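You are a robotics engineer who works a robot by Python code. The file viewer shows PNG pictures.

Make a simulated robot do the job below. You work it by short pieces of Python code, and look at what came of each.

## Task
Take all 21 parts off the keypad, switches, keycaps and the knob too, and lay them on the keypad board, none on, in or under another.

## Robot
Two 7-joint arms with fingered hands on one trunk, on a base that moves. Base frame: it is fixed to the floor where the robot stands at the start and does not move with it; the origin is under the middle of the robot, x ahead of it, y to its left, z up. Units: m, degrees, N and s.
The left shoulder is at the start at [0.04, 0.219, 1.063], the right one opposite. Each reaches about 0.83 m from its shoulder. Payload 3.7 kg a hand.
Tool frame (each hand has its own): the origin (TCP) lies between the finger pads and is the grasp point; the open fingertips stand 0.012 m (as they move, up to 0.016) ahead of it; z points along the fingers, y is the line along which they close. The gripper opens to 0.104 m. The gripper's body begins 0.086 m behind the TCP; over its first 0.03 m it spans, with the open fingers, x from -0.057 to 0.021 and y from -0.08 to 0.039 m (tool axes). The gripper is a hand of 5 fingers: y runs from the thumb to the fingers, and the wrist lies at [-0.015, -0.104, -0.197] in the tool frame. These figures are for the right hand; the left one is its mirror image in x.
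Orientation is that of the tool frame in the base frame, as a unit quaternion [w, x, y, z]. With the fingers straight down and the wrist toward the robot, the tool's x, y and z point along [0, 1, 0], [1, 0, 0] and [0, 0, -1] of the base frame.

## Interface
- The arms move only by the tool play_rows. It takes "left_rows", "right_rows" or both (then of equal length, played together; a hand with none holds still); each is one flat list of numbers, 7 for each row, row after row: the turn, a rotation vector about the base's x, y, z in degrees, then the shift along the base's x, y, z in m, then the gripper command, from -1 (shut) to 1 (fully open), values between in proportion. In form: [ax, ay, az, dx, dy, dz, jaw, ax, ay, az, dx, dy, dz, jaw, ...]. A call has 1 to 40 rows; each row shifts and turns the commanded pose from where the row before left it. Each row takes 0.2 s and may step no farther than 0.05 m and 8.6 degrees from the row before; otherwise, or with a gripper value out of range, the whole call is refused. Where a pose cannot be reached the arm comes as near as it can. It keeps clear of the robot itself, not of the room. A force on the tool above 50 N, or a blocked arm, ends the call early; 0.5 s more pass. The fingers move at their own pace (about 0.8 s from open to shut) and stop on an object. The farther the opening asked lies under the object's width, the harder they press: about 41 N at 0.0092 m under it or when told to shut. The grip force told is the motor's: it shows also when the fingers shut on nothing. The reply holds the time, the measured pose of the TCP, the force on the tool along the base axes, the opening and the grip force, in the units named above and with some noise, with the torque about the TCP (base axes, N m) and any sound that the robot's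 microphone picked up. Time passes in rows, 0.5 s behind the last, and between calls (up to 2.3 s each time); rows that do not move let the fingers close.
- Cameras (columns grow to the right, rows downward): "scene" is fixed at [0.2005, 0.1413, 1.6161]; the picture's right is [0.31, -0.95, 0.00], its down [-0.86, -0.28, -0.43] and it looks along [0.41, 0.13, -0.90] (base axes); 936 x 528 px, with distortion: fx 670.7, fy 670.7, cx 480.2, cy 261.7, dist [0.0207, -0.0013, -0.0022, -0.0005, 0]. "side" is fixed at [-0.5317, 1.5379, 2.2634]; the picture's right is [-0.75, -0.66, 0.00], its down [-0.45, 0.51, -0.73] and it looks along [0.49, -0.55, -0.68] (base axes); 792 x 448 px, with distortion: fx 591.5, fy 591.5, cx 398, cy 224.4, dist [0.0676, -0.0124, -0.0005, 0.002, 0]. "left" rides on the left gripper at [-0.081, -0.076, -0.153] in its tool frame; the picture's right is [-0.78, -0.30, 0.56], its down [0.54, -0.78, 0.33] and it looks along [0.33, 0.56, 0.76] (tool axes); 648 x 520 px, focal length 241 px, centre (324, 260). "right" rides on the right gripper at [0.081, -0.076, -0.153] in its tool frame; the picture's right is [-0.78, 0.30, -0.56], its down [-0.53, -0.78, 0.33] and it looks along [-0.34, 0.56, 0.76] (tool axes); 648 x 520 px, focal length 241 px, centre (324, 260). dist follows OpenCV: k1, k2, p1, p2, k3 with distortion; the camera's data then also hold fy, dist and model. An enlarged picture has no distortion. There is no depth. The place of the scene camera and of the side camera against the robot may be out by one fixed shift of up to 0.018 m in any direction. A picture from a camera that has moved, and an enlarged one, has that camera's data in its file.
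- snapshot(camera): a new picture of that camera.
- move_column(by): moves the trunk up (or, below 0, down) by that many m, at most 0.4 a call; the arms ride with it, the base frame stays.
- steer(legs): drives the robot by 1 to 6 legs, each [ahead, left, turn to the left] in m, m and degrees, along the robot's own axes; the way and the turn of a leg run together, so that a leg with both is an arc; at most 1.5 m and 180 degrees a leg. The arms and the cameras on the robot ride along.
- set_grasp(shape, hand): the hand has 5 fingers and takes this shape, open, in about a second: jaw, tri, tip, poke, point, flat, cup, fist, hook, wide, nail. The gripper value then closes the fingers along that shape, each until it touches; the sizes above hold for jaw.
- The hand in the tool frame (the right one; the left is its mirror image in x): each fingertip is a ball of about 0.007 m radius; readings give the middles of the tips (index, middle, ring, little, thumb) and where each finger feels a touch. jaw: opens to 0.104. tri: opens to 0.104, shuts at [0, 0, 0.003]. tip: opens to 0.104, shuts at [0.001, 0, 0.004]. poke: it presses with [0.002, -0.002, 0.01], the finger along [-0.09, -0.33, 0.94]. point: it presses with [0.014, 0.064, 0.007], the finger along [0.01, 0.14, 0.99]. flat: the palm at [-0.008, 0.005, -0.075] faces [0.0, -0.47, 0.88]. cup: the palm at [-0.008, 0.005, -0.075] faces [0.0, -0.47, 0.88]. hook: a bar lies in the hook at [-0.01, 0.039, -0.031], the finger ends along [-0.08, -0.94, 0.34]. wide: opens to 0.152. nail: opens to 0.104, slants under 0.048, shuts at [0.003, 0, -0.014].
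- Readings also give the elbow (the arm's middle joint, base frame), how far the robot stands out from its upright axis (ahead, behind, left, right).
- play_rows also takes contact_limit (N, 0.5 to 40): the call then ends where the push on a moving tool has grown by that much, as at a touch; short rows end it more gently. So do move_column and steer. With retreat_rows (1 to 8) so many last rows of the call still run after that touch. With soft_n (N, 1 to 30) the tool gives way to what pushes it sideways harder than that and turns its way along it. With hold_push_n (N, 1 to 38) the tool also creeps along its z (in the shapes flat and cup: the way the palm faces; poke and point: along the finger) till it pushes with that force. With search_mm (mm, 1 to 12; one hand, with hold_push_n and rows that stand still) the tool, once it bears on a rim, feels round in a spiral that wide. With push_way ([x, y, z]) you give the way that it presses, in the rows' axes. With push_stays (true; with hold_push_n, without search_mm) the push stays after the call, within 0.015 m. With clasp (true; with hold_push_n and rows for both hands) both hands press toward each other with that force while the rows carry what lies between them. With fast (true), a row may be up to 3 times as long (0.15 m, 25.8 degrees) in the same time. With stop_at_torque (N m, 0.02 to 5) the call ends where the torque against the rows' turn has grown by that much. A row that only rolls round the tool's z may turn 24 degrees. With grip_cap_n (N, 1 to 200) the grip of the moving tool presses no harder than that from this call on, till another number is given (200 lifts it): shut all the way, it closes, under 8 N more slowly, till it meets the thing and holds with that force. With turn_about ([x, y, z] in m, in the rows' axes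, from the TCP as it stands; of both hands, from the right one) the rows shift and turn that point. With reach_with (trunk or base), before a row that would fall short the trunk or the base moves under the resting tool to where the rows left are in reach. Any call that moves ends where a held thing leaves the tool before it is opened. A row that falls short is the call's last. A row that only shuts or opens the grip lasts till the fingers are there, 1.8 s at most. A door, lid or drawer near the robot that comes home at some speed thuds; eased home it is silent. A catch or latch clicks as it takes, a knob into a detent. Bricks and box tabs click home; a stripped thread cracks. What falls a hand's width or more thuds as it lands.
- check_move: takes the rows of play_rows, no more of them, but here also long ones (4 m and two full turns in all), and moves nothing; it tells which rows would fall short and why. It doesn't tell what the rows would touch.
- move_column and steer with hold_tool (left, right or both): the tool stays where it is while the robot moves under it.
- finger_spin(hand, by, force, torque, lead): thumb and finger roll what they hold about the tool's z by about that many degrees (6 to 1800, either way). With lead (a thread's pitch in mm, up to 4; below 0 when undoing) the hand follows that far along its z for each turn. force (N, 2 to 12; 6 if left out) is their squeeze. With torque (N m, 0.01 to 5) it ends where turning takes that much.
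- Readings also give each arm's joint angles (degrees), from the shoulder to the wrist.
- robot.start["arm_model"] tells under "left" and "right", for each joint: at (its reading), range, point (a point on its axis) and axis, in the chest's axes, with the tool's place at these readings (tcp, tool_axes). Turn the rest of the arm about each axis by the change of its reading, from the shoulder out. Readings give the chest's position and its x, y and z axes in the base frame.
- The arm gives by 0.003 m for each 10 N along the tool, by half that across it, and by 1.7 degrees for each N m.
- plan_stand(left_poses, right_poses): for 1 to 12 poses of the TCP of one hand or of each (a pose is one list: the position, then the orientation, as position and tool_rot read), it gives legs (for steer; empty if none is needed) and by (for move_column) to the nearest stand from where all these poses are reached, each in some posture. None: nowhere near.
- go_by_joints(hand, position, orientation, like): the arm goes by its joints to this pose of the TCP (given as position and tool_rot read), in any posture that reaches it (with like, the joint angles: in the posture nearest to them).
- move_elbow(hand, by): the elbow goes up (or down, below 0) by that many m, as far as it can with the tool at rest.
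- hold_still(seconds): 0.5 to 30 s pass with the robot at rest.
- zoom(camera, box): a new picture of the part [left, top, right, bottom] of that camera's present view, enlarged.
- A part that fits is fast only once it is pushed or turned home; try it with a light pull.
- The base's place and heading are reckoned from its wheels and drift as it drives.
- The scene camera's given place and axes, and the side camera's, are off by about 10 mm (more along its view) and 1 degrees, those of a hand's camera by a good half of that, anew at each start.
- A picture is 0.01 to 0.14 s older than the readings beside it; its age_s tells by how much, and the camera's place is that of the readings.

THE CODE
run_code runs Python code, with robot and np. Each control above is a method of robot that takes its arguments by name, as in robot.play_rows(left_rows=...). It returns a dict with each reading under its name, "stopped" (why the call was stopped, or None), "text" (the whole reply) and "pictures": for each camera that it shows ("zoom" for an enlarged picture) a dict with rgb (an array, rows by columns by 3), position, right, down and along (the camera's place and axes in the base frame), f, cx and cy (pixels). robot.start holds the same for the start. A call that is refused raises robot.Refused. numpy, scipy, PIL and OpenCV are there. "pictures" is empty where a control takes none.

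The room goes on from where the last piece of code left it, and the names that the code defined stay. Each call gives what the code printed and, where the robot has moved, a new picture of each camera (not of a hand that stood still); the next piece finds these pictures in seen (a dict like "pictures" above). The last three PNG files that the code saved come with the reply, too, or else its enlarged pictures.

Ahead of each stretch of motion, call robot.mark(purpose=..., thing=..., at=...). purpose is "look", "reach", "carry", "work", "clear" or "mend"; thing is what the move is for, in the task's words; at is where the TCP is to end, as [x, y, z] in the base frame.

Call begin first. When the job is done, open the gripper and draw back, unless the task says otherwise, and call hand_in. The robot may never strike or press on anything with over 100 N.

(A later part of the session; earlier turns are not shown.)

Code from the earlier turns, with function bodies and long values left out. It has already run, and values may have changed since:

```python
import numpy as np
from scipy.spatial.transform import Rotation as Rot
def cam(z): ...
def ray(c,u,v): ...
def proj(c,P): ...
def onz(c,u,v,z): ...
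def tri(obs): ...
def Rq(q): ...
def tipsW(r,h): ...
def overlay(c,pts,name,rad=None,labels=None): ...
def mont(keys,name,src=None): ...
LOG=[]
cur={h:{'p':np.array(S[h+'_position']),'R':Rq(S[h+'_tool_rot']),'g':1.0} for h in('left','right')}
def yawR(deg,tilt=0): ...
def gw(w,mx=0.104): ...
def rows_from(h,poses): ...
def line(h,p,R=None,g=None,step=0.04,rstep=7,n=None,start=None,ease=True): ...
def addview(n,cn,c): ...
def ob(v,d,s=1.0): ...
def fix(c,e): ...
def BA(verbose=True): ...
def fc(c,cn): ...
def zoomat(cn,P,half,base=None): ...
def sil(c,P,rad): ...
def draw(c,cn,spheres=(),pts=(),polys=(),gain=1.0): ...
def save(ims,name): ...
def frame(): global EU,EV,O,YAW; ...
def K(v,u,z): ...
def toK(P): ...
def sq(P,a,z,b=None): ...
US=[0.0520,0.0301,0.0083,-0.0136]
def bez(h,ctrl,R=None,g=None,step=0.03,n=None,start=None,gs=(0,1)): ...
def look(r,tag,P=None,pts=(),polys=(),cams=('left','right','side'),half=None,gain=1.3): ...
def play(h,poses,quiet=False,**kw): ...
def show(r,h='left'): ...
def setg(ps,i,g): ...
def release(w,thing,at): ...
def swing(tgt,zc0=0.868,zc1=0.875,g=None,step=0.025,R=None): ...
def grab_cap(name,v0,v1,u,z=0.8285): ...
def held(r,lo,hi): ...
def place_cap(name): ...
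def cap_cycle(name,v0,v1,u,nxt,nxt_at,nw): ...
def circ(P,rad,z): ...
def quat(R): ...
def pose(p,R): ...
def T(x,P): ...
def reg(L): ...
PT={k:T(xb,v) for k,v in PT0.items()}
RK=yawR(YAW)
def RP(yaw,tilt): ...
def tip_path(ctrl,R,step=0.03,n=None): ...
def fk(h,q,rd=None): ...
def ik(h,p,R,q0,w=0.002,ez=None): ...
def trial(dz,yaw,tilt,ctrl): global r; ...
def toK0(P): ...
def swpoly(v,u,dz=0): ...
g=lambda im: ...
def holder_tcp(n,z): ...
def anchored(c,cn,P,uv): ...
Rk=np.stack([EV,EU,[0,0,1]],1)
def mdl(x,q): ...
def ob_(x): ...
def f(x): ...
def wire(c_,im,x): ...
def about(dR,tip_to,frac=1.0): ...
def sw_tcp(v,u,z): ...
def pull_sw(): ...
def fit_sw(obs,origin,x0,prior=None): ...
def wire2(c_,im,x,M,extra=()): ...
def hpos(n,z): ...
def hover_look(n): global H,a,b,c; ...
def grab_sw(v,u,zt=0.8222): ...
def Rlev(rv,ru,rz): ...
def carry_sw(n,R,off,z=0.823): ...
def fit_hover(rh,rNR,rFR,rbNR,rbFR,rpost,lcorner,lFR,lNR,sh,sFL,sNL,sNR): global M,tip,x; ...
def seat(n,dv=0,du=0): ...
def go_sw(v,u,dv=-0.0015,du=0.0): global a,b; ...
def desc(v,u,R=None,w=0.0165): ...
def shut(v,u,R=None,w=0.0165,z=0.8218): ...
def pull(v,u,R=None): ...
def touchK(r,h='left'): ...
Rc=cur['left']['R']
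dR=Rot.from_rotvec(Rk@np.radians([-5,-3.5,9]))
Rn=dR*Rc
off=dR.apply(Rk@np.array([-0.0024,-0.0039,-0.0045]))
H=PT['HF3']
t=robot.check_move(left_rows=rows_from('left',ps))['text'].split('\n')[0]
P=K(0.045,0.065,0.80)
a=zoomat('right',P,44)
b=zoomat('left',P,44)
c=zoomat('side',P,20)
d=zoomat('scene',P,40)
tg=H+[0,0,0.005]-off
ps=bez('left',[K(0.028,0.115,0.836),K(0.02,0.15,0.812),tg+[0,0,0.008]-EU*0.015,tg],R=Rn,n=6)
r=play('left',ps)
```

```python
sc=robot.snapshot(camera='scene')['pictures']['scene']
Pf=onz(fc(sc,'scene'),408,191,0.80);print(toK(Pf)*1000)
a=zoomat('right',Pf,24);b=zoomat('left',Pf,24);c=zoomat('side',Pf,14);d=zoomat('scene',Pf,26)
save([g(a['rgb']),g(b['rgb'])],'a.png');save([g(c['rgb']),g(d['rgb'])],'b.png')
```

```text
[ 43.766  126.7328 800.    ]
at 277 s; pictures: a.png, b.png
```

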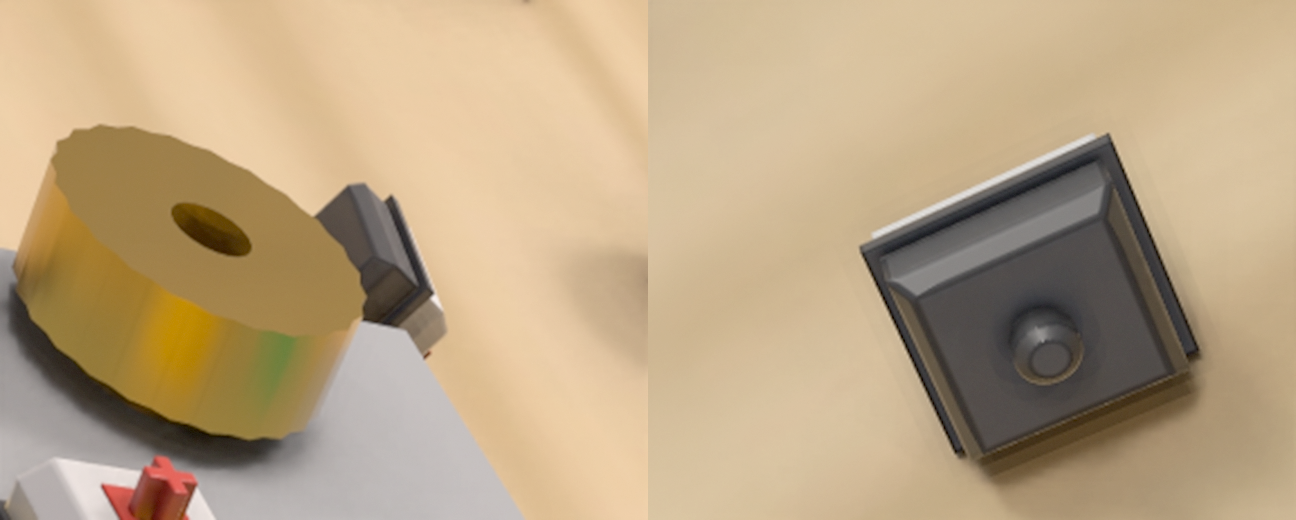

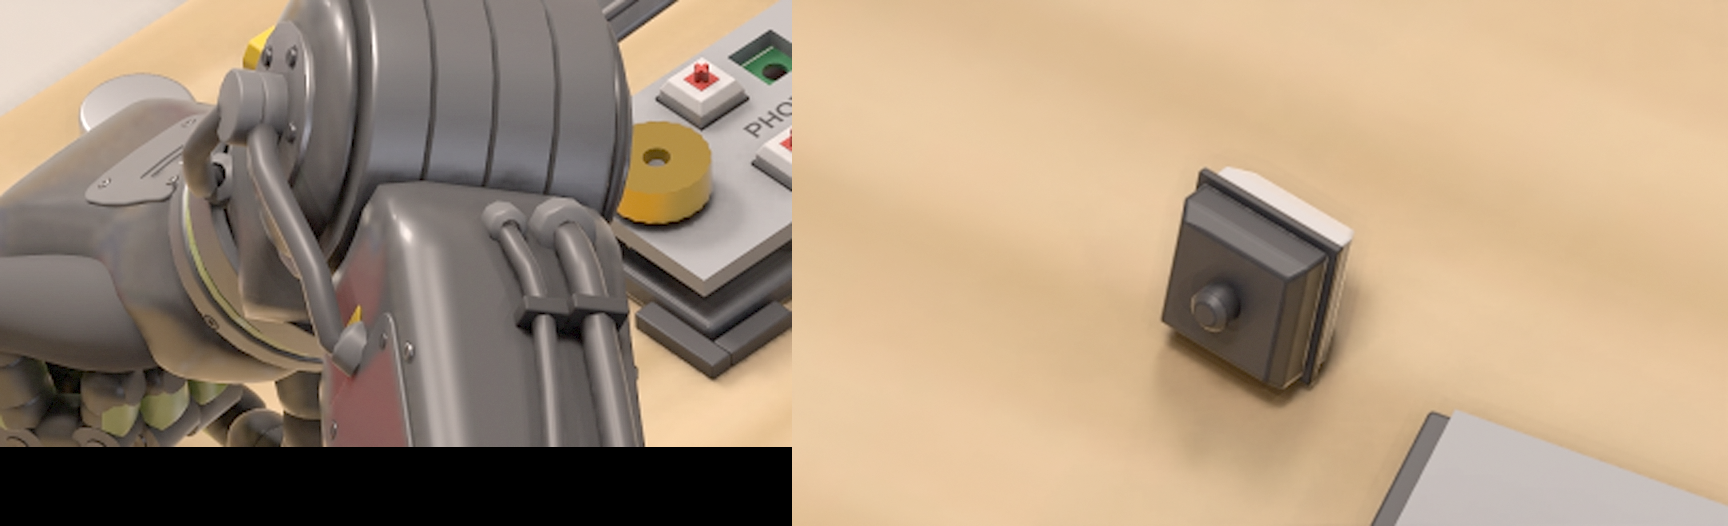

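```python
def dump(i0,i1):
    for i in range(i0,i1):
        rr=LOG[i]
        rv=(Rq(rr['left_tool_rot'])*RK.inv()).as_rotvec(degrees=True)
        ft=np.array(rr['left_fingertips'])*1000
        tt=rr.get('left_touch')
        ts='' if not tt else ' '.join(('%d:%s'%(k,np.round(np.array(x)*1000,1).tolist())) for k,x in enumerate(tt) if x is not None)
        print(i,rr['t'],np.round(toK(np.array(rr['left_position']))*1000,1).tolist(),np.round(rv,0).tolist(),'F',rr['left_force'],'w',round(rr['left_grip_width']*1000,1),'ff',rr['left_finger_force'],'I',np.round(ft[0],1).tolist(),'T',np.round(ft[4],1).tolist(),ts,rr.get('heard',''))
dump(58,72)
print(LOG[-1]['text'])
```

```text
58 102.0 [-0.1, -49.4, 861.0] [0.0, 0.0, -0.0] F [-0.5, 0.3, -0.2] w 40.2 ff 0.1 I [0.6, 25.7, 3.8] T [-0.3, -27.1, 3.4]  
59 103.1 [-0.2, -49.4, 861.0] [0.0, 0.0, -0.0] F [0.7, 0.0, 0.2] w 40.2 ff 0.0 I [0.6, 25.7, 3.8] T [-0.3, -27.1, 3.4]  
60 104.6 [-1.1, -51.7, 861.1] [0.0, 0.0, -0.0] F [-0.2, 0.1, 0.2] w 40.2 ff 0.2 I [0.6, 25.7, 3.8] T [-0.3, -27.1, 3.4]  
61 107.0 [-1.3, -45.6, 831.0] [0.0, 0.0, -0.0] F [0.0, 0.4, 0.5] w 40.2 ff 0.1 I [0.6, 25.7, 3.8] T [-0.3, -27.1, 3.4]  
62 108.7 [-0.9, -49.1, 828.9] [0.0, 0.0, -0.0] F [-0.6, -0.6, -0.1] w 26.2 ff 11.9 I [-1.5, 20.3, 1.9] T [-0.3, -16.8, 1.2] 0:[-0.3, 16.1, 3.2] 4:[0.7, -12.3, 1.5] 
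63 110.2 [-0.7, -48.5, 839.4] [0.0, 0.0, -0.0] F [-0.4, -0.4, -0.1] w 22.2 ff 23.8 I [-0.6, 17.4, 1.8] T [-1.0, -15.5, 2.1] 0:[1.0, 16.1, 3.4] 4:[0.2, -11.7, 1.7] pop
64 113.6 [109.0, 142.1, 810.4] [0.0, 0.0, -0.0] F [-0.5, -0.4, -1.0] w 21.9 ff 24.1 I [-0.6, 17.4, 1.8] T [-1.0, -15.5, 2.1] 0:[1.4, 14.7, 2.6] 4:[0.3, -12.5, 2.0] 
65 114.9 [109.2, 143.1, 804.9] [0.0, 0.0, -0.0] F [-0.2, 0.5, 0.2] w 21.7 ff 23.7 I [0.2, 18.3, 2.4] T [2.8, -15.9, 2.1] 0:[0.8, 14.6, 3.1] 4:[2.7, -10.9, -0.1] 
66 116.2 [108.7, 143.5, 804.6] [0.0, 0.0, -0.0] F [0.5, -0.1, 0.5] w 38.1 ff 0.0 I [-0.2, 24.8, 3.4] T [0.7, -25.4, 3.3]  
67 119.4 [-17.0, -13.1, 838.7] [0.0, 0.0, -0.0] F [0.1, 0.8, 0.4] w 17.9 ff 0.1 I [-0.9, 16.0, 4.2] T [0.6, -17.7, 2.6]  
68 120.9 [-16.1, -13.3, 824.8] [0.0, -0.0, -0.0] F [-0.6, 0.8, 2.0] w 18.1 ff 0.2 I [-1.3, 16.6, 4.0] T [0.6, -17.7, 2.6]  
69 123.4 [-17.9, -13.9, 824.6] [0.0, -0.0, 0.0] F [-1.0, 1.1, 3.7] w 0.9 ff 10.9 I [-1.2, 9.7, 3.9] T [0.8, -1.6, 3.2] 0:[1.0, 9.4, 9.8] 4:[3.0, -2.1, 9.4] 
70 124.8 [-16.9, -13.4, 827.1] [0.0, 0.0, 0.0] F [-1.5, 0.8, 0.5] w 0.0 ff 21.7 I [-1.3, 9.2, 3.0] T [0.8, -1.6, 3.2] 0:[2.8, 10.3, 10.5] 4:[5.2, -4.0, 10.1] pop
71 125.9 [-15.8, -12.3, 839.5] [0.0, 0.0, 0.0] F [0.0, -0.2, 0.7] w 0.0 ff 21.5 I [-0.2, 8.8, 4.1] T [2.4, -2.5, 2.1] 0:[3.8, 10.3, 10.2] 4:[6.0, -4.2, 10.5] 
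t: 264.9
left_position: [0.61, 0.506, 0.8077]
left_tool_rot: [0.041, 0.729, 0.683, -0.018]
left_force: [0.0, 0.0, 0.3]
left_moment: [0.0, -0.01, -0.04]
left_grip_width: 0.0
left_finger_force: 3.5
left_shape: nail
left_fingertips: [[-0.0036, 0.0049, -0.0138], [0.0081, -0.0031, -0.0534], [0.0245, -0.0062, -0.0611], [0.0359, -0.007, -0.067], [-0.0013, -0.0066, -0.0158]]
left_joint angles: [31.3, 62.6, -32.1, 117.6, 50.0, -68.6, 39.6]
left_elbow: [0.2683, 0.7152, 0.9394]
right_position: [0.5565, 0.2126, 0.7995]
right_tool_rot: [-0.047, 0.37, 0.918, 0.134]
right_force: [0.1, -1.8, 10.2]
right_still pressing with: 14
right_moment: [0.15, -0.16, 0.01]
right_grip_width: 0.0961
right_finger_force: 0.1
right_shape: point
right_fingertips: [[0.0141, 0.0644, -0.0011], [-0.01, -0.0078, -0.0581], [-0.0244, -0.01, -0.0619], [-0.0371, -0.0105, -0.0674], [0.0174, 0.0308, -0.0265]]
right_touch: [[0.0106, 0.0679, 0.0041], -, -, -, -]
right_joint angles: [63.5, 42.6, -79.8, 118.7, -130.1, 44.8, -140.6]
right_elbow: [0.3959, -0.2023, 0.9622]
left joints allow a turn about the tool's z of: [200.0, -130.0]
trunk travel left (down, up): [-0.305, 0.166]
robot x, y, heading: [0.1319, 0.2175, -0.4]
stands out: [0.524, 0.397, 0.574, 0.487]
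chest position: [0.1323, 0.2187, 1.067]
chest axes: [[1.0, -0.0015, 0.0005], [0.0015, 1.0, 0.0002], [-0.0005, -0.0002, 1.0]]
at 277 s; pictures: none, as the robot has not moved
```

```python
vv,uu=-0.0164,US[2]+0.0006
tg=K(vv,uu,0.837)
robot.mark(purpose='reach',thing='switch',at=list(K(vv,uu,0.824)))
ps=bez('left',[K(0.0,0.21,0.85),K(-0.004,0.175,0.866)],R=RK,g=gw(0.0165),n=4)
r=play('left',ps,grip_cap_n=24)
r=robot.set_grasp(shape='tip',hand='left');LOG.append(r);show(r)
G=gw(0.0165);cur['left']['g']=G
ps=bez('left',[K(-0.012,0.08,0.875),K(vv,uu,0.87),tg],R=RK,g=G,n=8)
t=robot.check_move(left_rows=rows_from('left',ps+[(tg-[0,0,0.015],RK,G)]))['text'];print(t[:400])
assert 'every row' in t.split('\n')[0]
r=play('left',ps);show(r,'right');touchK(r)
P=K(-0.016,US[2],0.82)
a=zoomat('right',P,36);b=zoomat('left',P,36)
save([g(a['rgb']),draw(b,'left',polys=swpoly(-0.016,US[2]),gain=1.6)],'a.png')
```

```text
t 278.4 K [ -4.8 175.  868.4] cmd [ -4. 175. 866.] rv [0.1 0.1 0.2] F [-0.9, -0.6, -0.4] M [0.01, 0.04, 0.0] w 0.0165 ff 0.0 {} 
t 279.6 K [ -5.2 175.3 867.3] cmd [ -4. 175. 866.] rv [0.  0.  0.2] F [-0.1, 0.0, -0.2] M [-0.03, 0.0, 0.04] w 0.0993 ff 0.1 {} 
every row is in reach
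left fingertips at the last pose, as now bent (base frame): [[0.635, 0.298, 0.821], [0.574, 0.311, 0.87], [0.571, 0.326, 0.879], [0.572, 0.339, 0.884], [0.518, 0.306, 0.821]]
t 282.5 K [-16.8   8.5 837.3] cmd [-16.4   8.9 837. ] rv [0.1 0.1 0.2] F [0.3, -0.7, 0.1] M [0.01, 0.02, 0.01] w 0.0142 ff 0.1 {} 
t 282.5 K [-29.8 -83.3 800.5] cmd [-30.7 -79.6 798.9] rv [14.9 -7.8 49.7] F [0.5, -0.8, 8.6] M [-0.06, -0.05, 0.03] w 0.0961 ff 0.0 {'right_touch': [[0.0116, 0.0686, 0.0039], None, None, None, None]} 
tips [[-1.2, 7.2, 833.7], [-33.8, 8.8, 834.2]] touch []
at 285 s; pictures: scene, left, side, a.png
```

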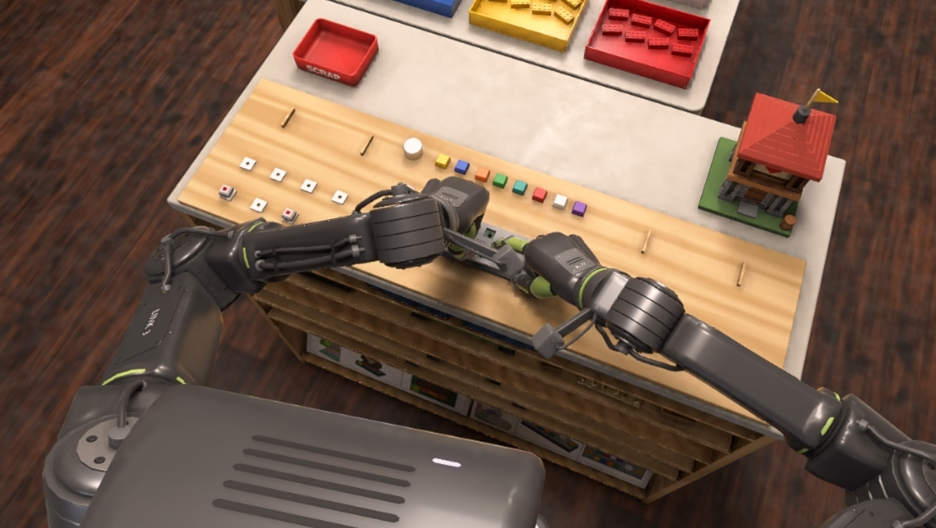

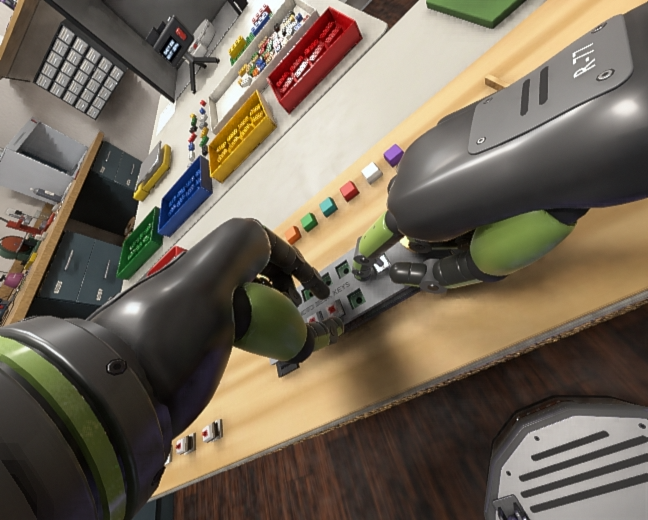

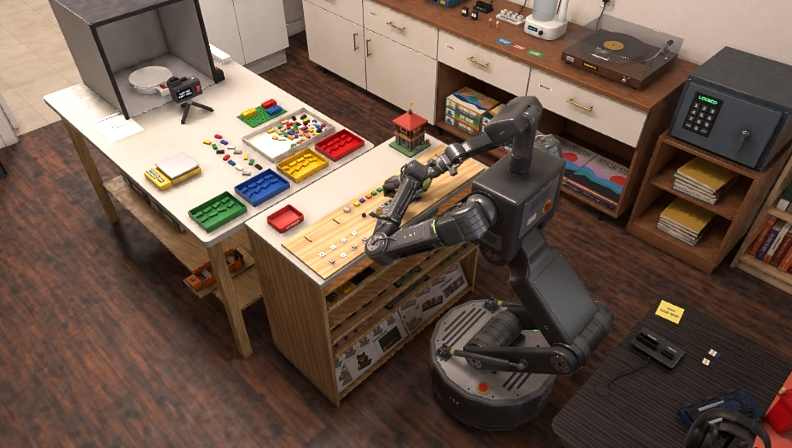

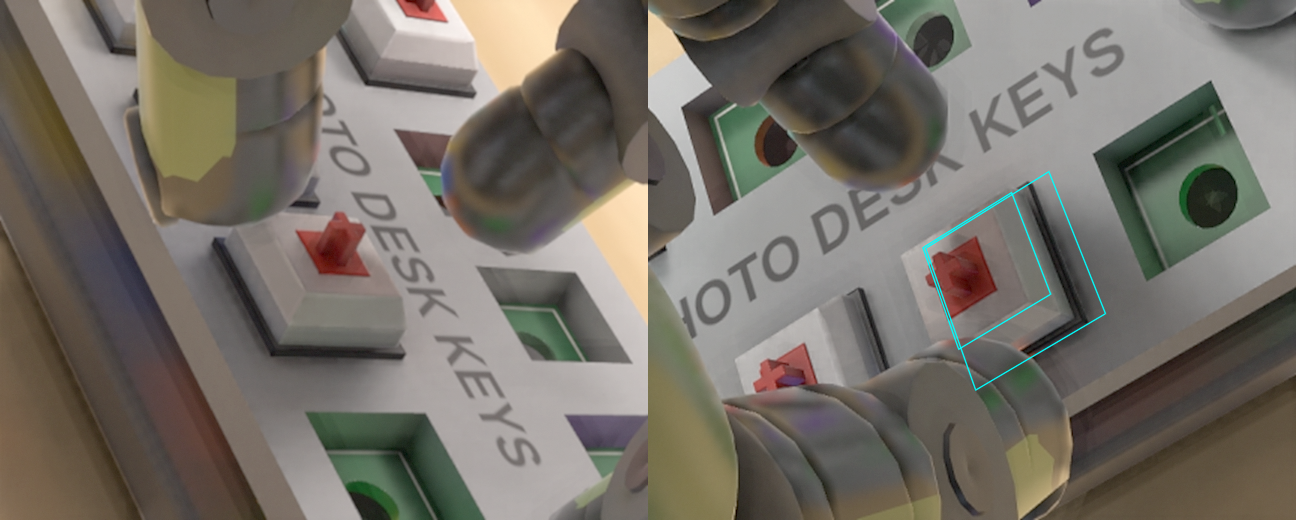

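```python
vv,uu=-0.016,US[2]+0.0016
r=desc(vv,uu,RK);touchK(r)
if r['left_position'][2]<0.8265:
    z=0.8225
    r=play('left',[(K(vv,uu,zz),RK,G) for zz in (0.8235,z)]+[(K(vv,uu,z),RK,-1)]*4,grip_cap_n=24)
    if r['stopped']:
        r=play('left',[(K(vv,uu,z),RK,-1)]*4,grip_cap_n=24)
    touchK(r)
a=zoomat('right',P,32);b=zoomat('left',P,32)
save([g(a['rgb']),g(b['rgb'])],'a.png')
```

```text
t 290.3 K [-16.8   8.3 824.5] cmd [-16.    9.9 824.5] rv [ 0.2 -0.2  0.3] F [1.8, 1.7, 2.2] M [0.0, -0.08, 0.06] w 0.0143 ff 0.1 {} STOP stopped in row 5 (left hand): the force on the tool changed by as much as was asked; the commanded pose now lies on the row's line, as far along as the tool got
tips [[-1.2, 7.0, 820.9], [-33.8, 8.5, 821.4]] touch []
t 293.0 K [-19.5   1.4 824.5] cmd [-16.    9.9 822.5] rv [-0.2 -0.1 -0.3] F [-9.1, -15.7, 5.7] M [-0.62, 0.23, -0.03] w 0.0001 ff 10.7 {} 
tips [[-26.6, -3.3, 824.5], [-17.6, 6.9, 825.0]] touch []
at 295 s; pictures: scene, right, left, side, a.png
```

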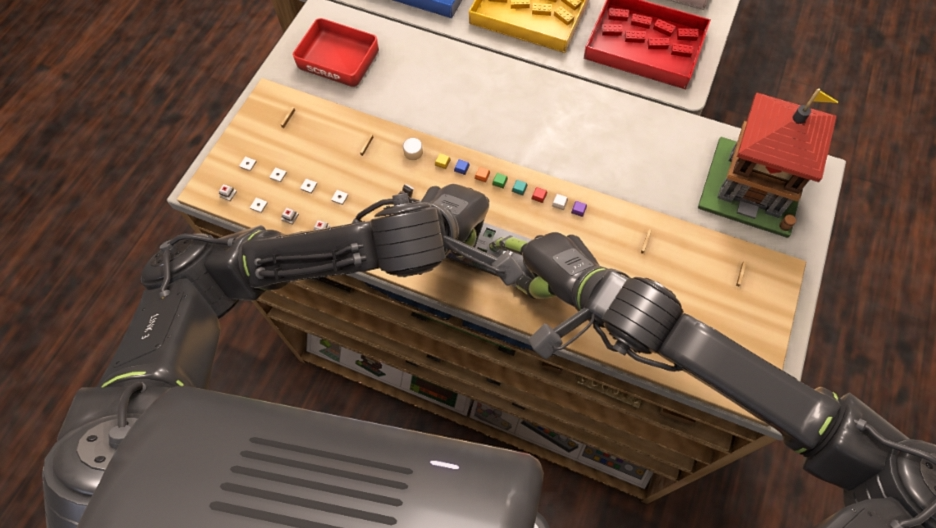

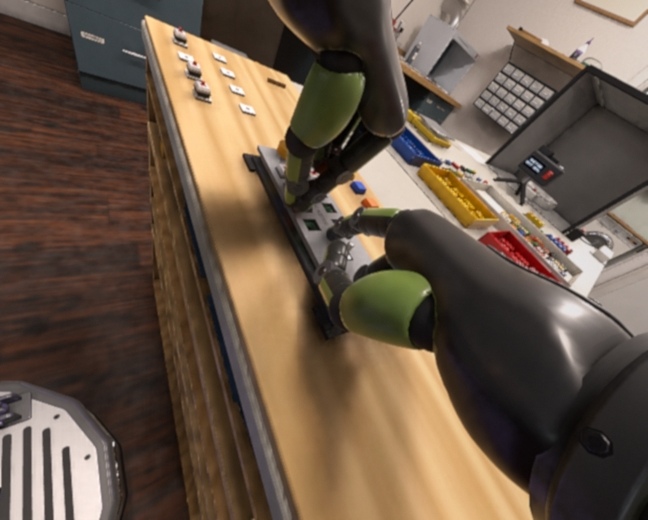

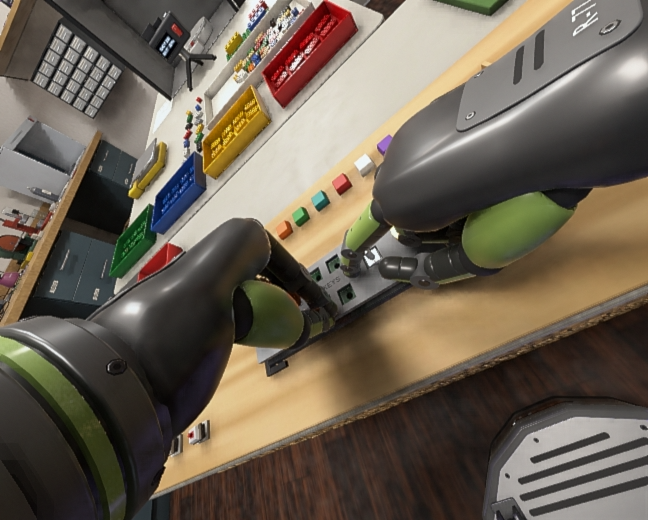

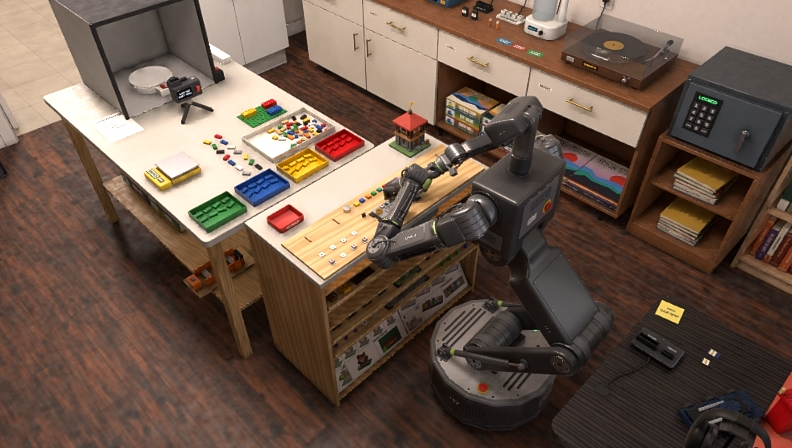

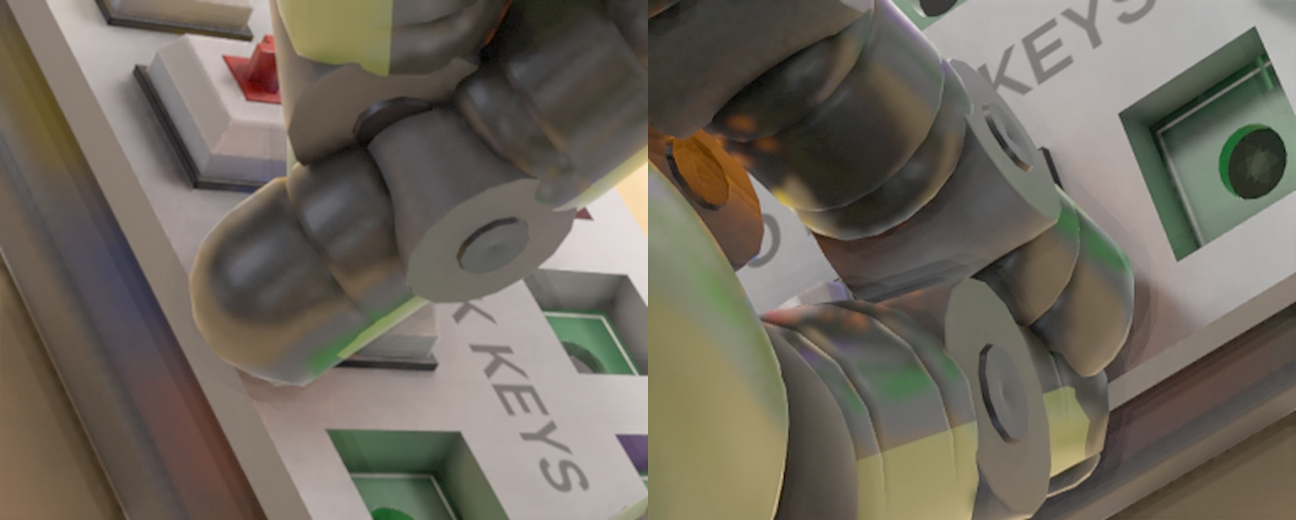

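```python
robot.mark(purpose='mend',thing='switch',at=list(K(-0.016,US[2]+0.0045,0.8235)))
G=gw(0.0175)
vv,uu=-0.0155,US[2]+0.0042
r=play('left',[(K(-0.017,0.007,0.8265),RK,G),(K(-0.017,0.007,0.829),RK,G),(K(-0.016,0.009,0.833),RK,G),(K(vv,uu,0.834),RK,G),(K(vv,uu,0.832),RK,G)]);touchK(r);show(r,'right')
a=zoomat('right',P,36);b=zoomat('left',P,36)
save([g(a['rgb']),draw(b,'left',polys=swpoly(-0.016,US[2]),gain=1.6)],'a.png')
```

```text
t 296.5 K [-14.5  11.5 831.6] cmd [-15.5  12.5 832. ] rv [0.  0.  0.1] F [0.3, -0.5, -0.5] M [0.03, -0.04, 0.01] w 0.0183 ff 0.1 {} 
tips [[1.4, 12.1, 827.5], [-31.3, 12.0, 828.7]] touch []
t 296.5 K [-29.7 -80.7 799.3] cmd [-30.7 -79.6 798.9] rv [15.  -8.1 49.8] F [0.3, 0.7, 9.5] M [0.3, -0.31, 0.01] w 0.0 ff 0.1 {'right_touch': [[0.0114, 0.0714, 0.004], [-0.0108, 0.021, -0.0242], None, None, None]}
at 297 s; pictures: scene, left, side, a.png
```

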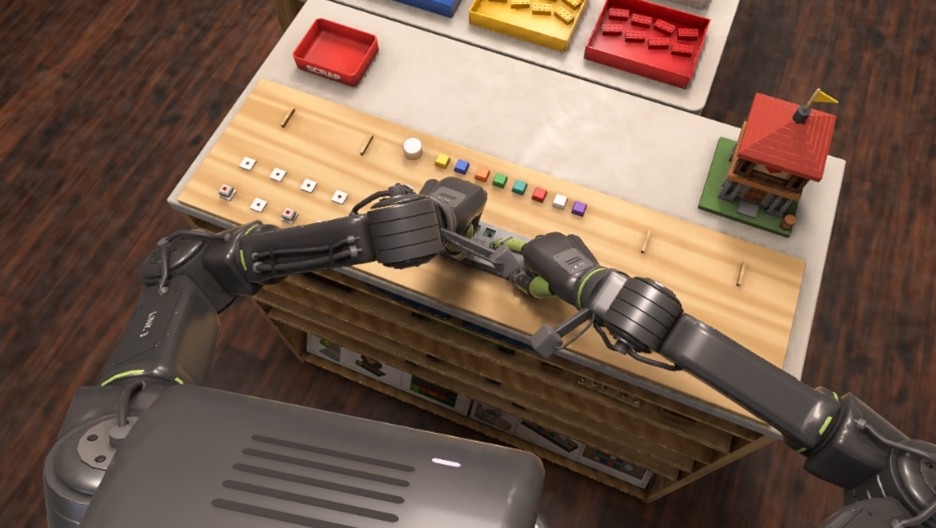

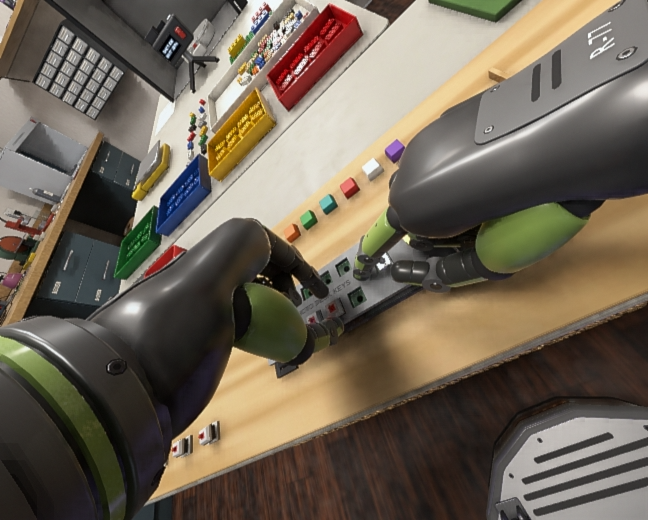

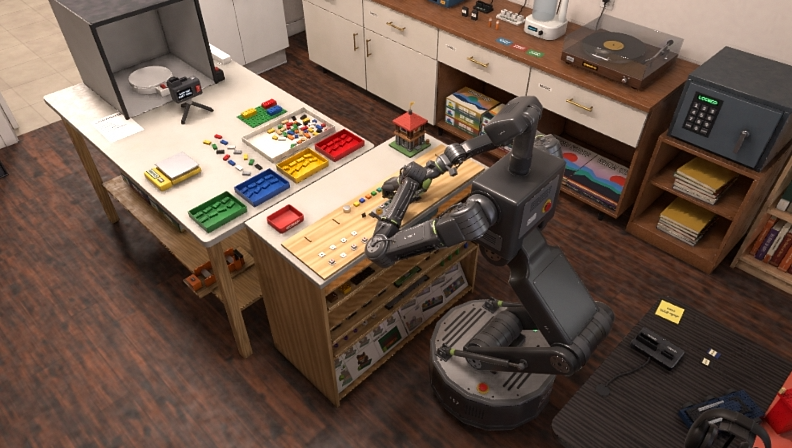

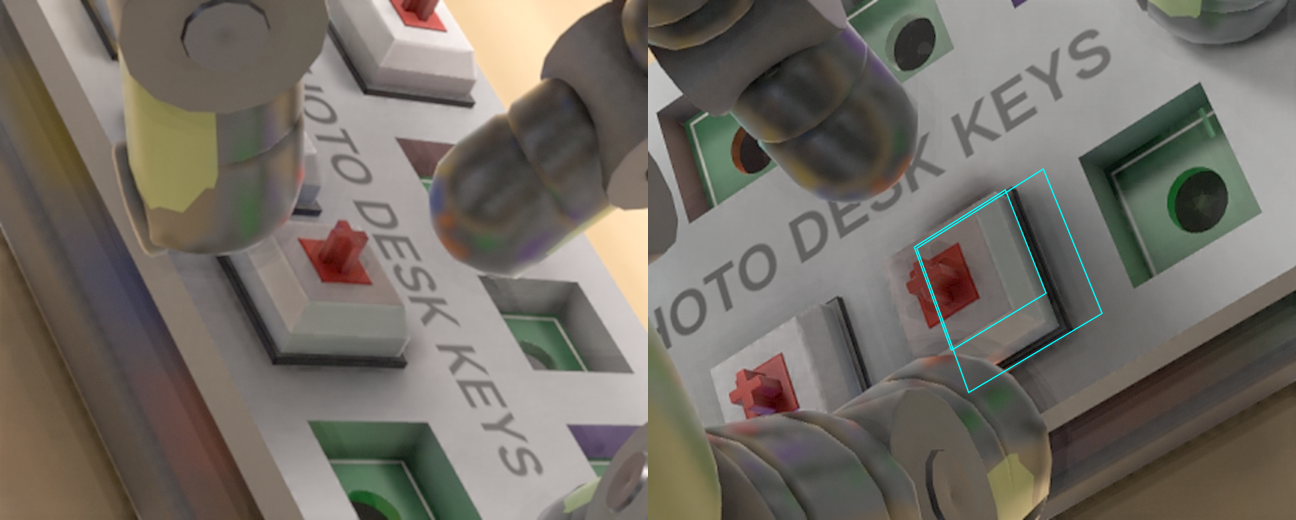

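```python
RG=Rlev(0,0,-5)
vv,uu=-0.016,US[2]+0.0052
r=desc(vv,uu,RG,w=0.0175);touchK(r)
if r['left_position'][2]<0.8265:
    z=0.8228
    r=play('left',[(K(vv,uu,zz),RG,G) for zz in (0.8235,z)]+[(K(vv,uu,z),RG,-1)]*3,grip_cap_n=24)
    if r['stopped']:
        r=play('left',[(K(vv,uu,z),RG,-1)]*3,grip_cap_n=24)
    touchK(r)
a=zoomat('right',P,32);b=zoomat('left',P,32)
save([g(a['rgb']),g(b['rgb'])],'a.png')
```

```text
t 298.6 K [-15.3  13.  824.5] cmd [-16.   13.5 824.5] rv [ 0.1 -0.1 -4.6] F [0.4, 1.7, 2.3] M [0.0, 0.0, 0.02] w 0.0186 ff 0.1 {} STOP stopped in row 5 (left hand): the force on the tool changed by as much as was asked; the commanded pose now lies on the row's line, as far along as the tool got
tips [[0.6, 12.4, 820.4], [-32.0, 14.9, 821.6]] touch []
t 300.8 K [-15.5   9.9 825.8] cmd [-16.   13.5 822.8] rv [-0.  -0.5 -4.7] F [-3.4, -2.0, 13.0] M [-0.14, 0.19, -0.04] w 0.0 ff 9.0 {} 
tips [[-6.8, 8.2, 821.1], [-16.3, 9.7, 825.3]] touch []
at 301 s; pictures: scene, left, side, a.png
```

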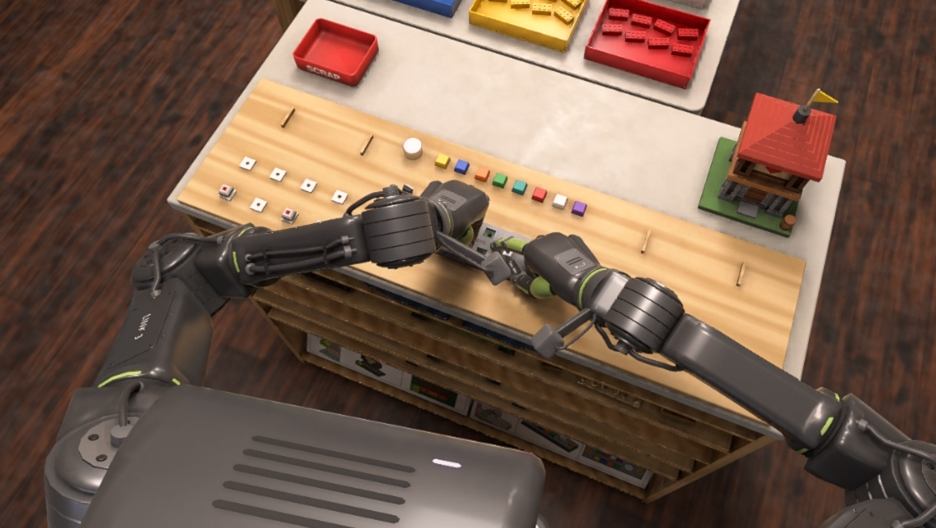

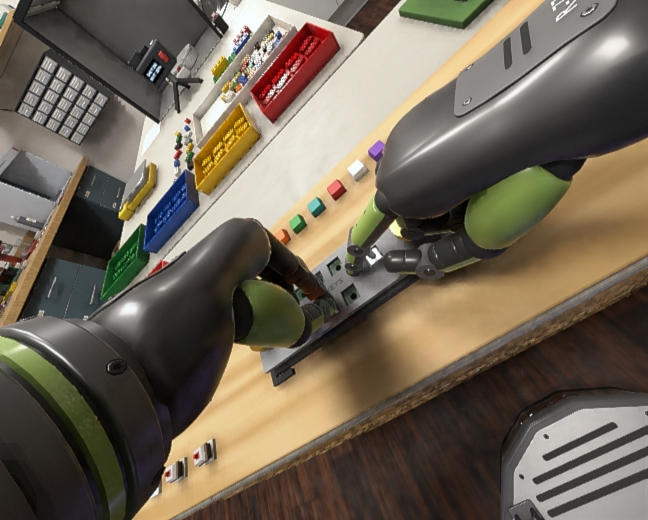

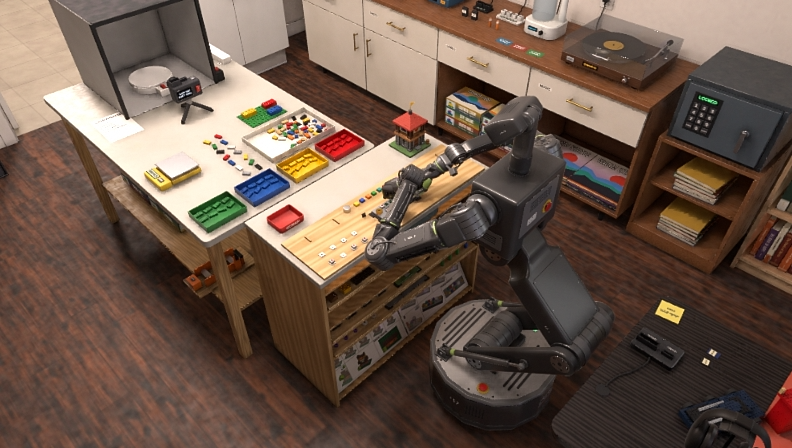

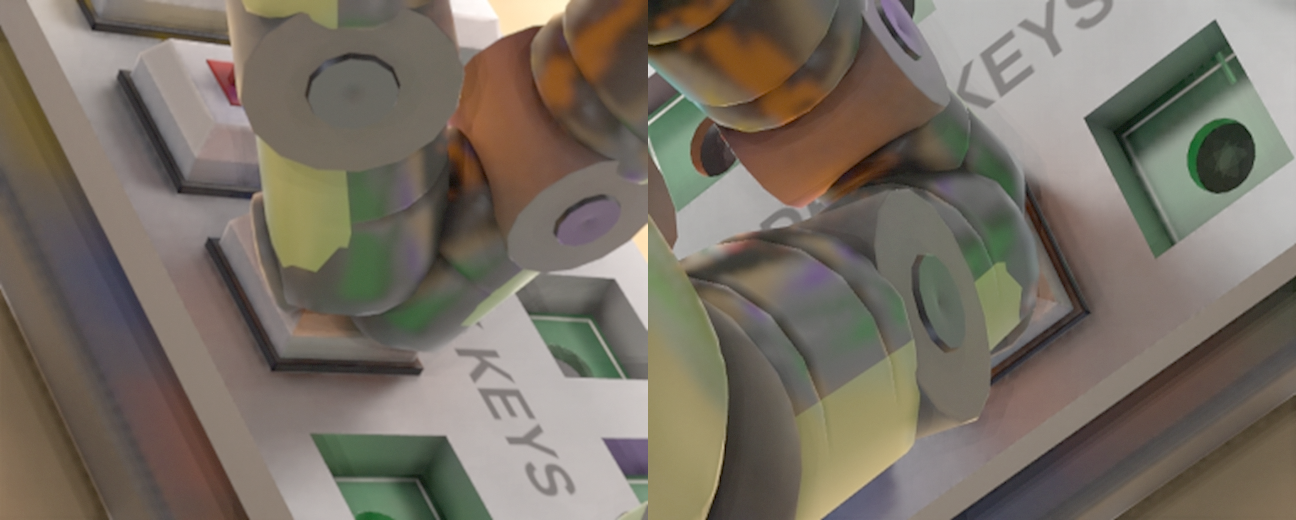

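```python
vv,uu=-0.0145,US[2]+0.0058
robot.mark(purpose='mend',thing='switch',at=list(K(vv,uu,0.805)))
G=gw(0.0148)
r=play('left',[(K(-0.016,0.0125,0.829),RG,G),(K(-0.0155,0.013,0.837),Rlev(0,0,-2.5),G),(K(vv,uu,0.843),RK,G)])
r=robot.set_grasp(shape='nail',hand='left');LOG.append(r)
r=play('left',[(K(vv,uu,0.843),RK,G)]+[(K(vv,uu,z),RK,G) for z in (0.836,0.826,0.817,0.8135)]);touchK(r)
P=K(-0.016,US[2],0.82)
a=zoomat('right',P,36);b=zoomat('left',P,36)
save([g(a['rgb']),draw(b,'left',polys=swpoly(-0.016,US[2]),gain=1.6)],'a.png')
```

```text
t 302.2 K [-15.2  13.6 842.1] cmd [-14.5  14.1 843. ] rv [-0.2  0.   0.3] F [-0.3, -0.4, 0.4] M [0.01, -0.01, 0.02] w 0.0155 ff 0.1 {} 
t 306.4 K [-15.4  13.7 812.3] cmd [-14.5  14.1 813.5] rv [0.  0.  0.1] F [-0.8, 0.6, 0.2] M [0.01, -0.03, 0.01] w 0.0137 ff 0.1 {} 
tips [[-0.6, 10.8, 825.0], [-30.1, 10.1, 826.8]] touch []
at 309 s; pictures: scene, left, side, a.png
```

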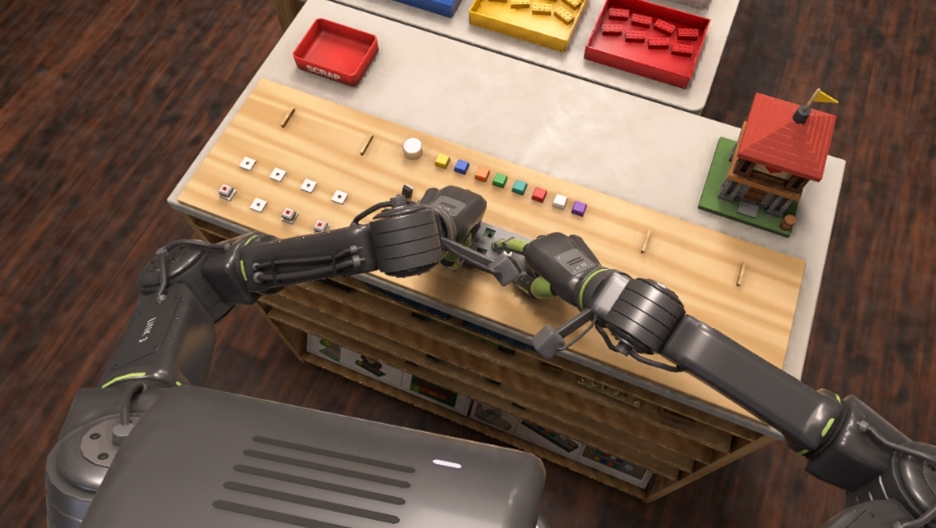

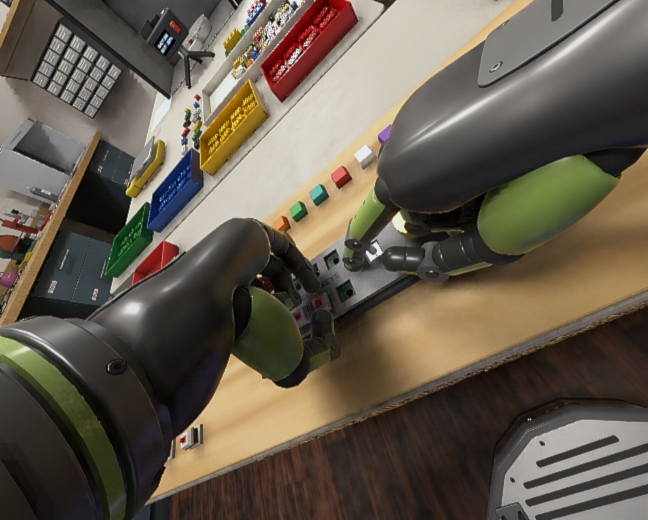

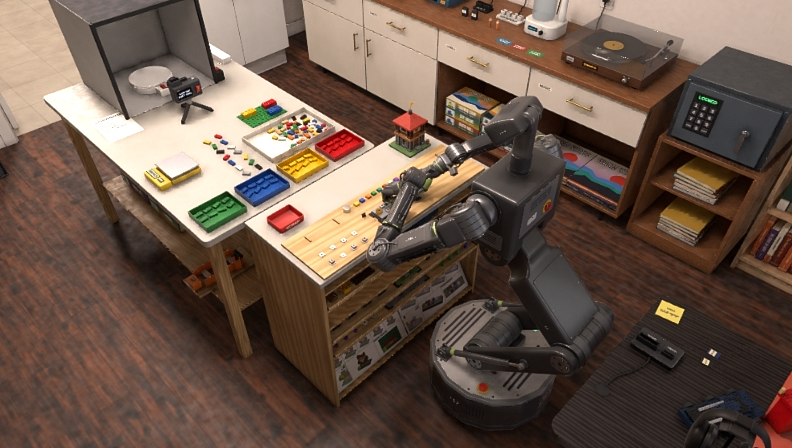

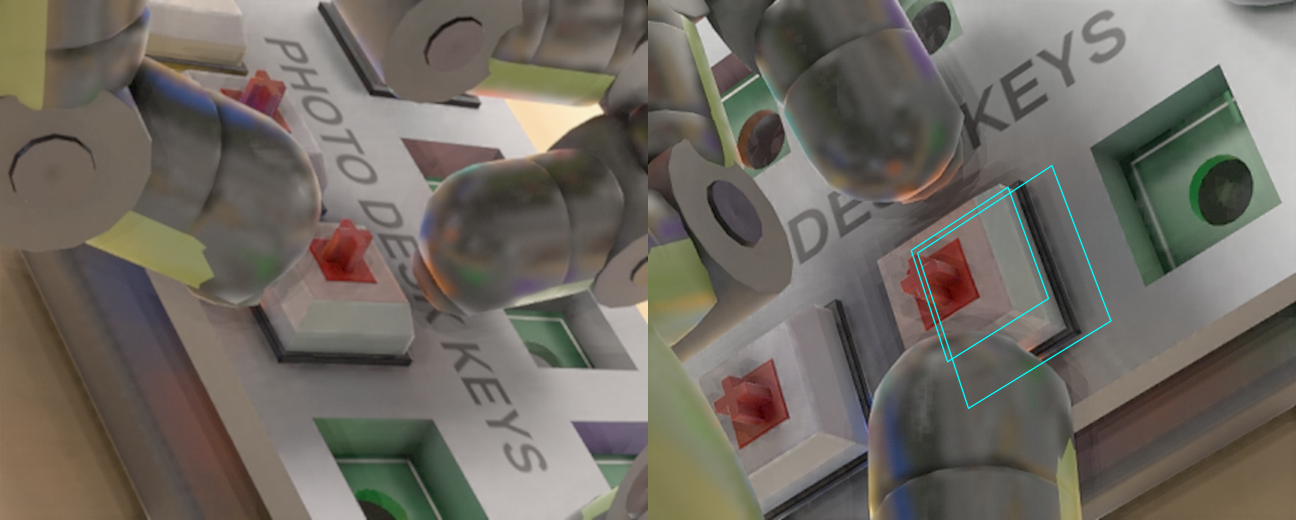

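```python
vv,uu=-0.0140,US[2]+0.0066
r=play('left',[(K(vv,uu,z),RK,G) for z in (0.810,0.808,0.806,0.8045,0.803)],contact_limit=4);touchK(r)
a=zoomat('right',P,32);b=zoomat('left',P,32)
save([g(a['rgb']),g(b['rgb'])],'a.png')
```

```text
t 313.7 K [-14.9  14.9 805.5] cmd [-14.   14.9 803. ] rv [-0.1 -0.4  0.3] F [0.9, 0.7, 4.4] M [-0.04, 0.02, 0.0] w 0.0144 ff 0.1 {'left_touch': [[-0.0055, 0.0125, -0.0068], None, None, None, [0.0012, -0.0102, -0.0067]]} 
tips [[-1.0, 12.6, 819.8], [-29.6, 11.2, 819.9]] touch [(0, [-2.4, 9.4, 812.4]), (4, [-25.1, 16.0, 812.1])]
at 316 s; pictures: scene, left, side, a.png
```

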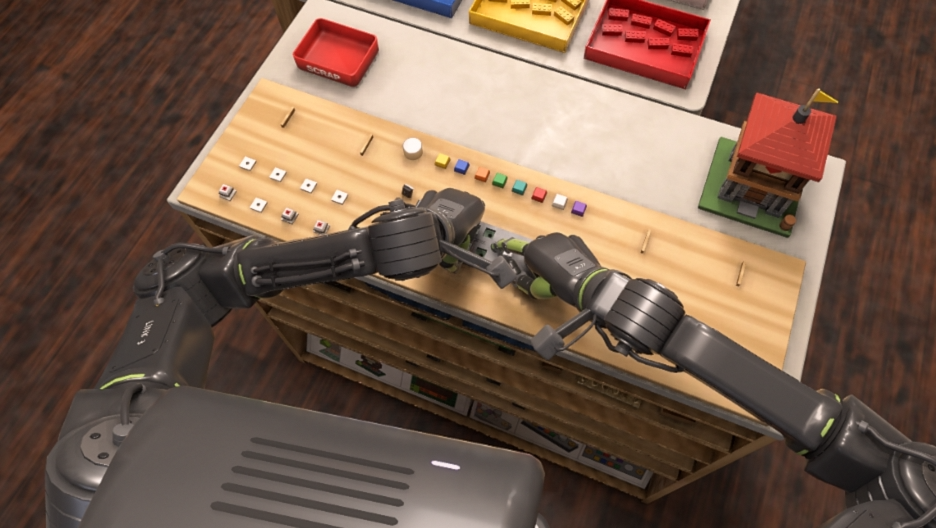

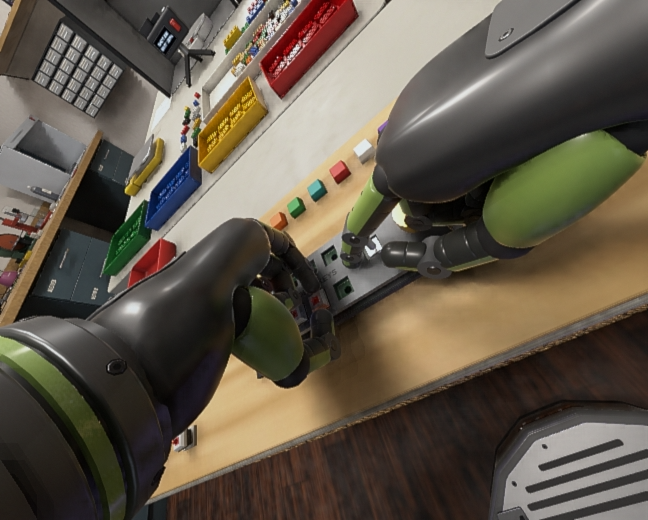

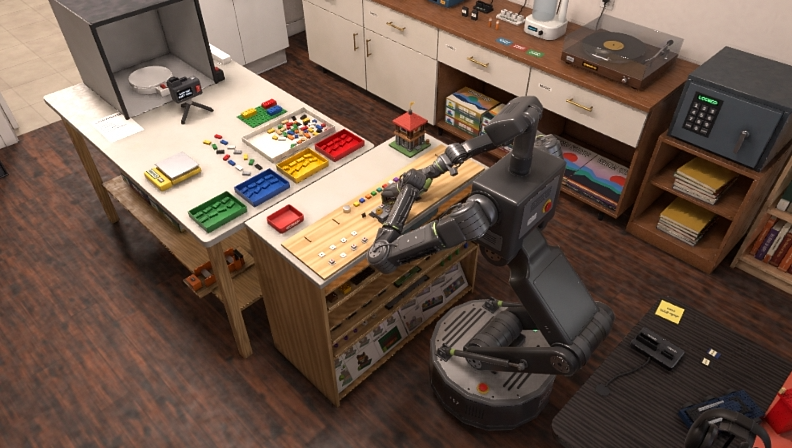

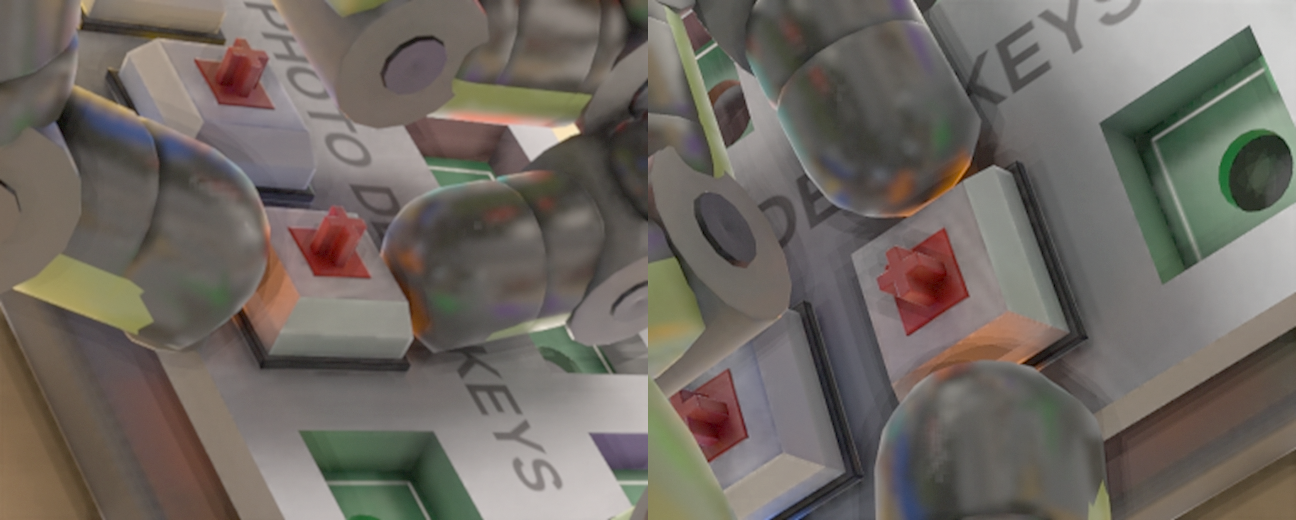

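```python
z=0.802
r=play('left',[(K(vv,uu,z),RK,-1)]*4,grip_cap_n=10);touchK(r)
a=zoomat('right',P,32);b=zoomat('left',P,32)
save([g(a['rgb']),g(b['rgb'])],'a.png')
```

```text
t 321.0 K [-13.5  15.3 804.1] cmd [-14.   14.9 802. ] rv [-0.1 -0.4  0.4] F [2.0, 2.5, 4.6] M [-0.12, 0.04, 0.0] w 0.0057 ff 5.2 {'left_touch': [[-0.0049, 0.0059, -0.0127], None, None, None, [-0.0039, -0.0055, -0.0114]]} 
tips [[-5.7, 10.9, 819.5], [-22.5, 12.6, 820.1]] touch [(0, [-7.6, 10.4, 816.8]), (4, [-19.0, 11.4, 815.5])]
at 324 s; pictures: scene, left, side, a.png
```

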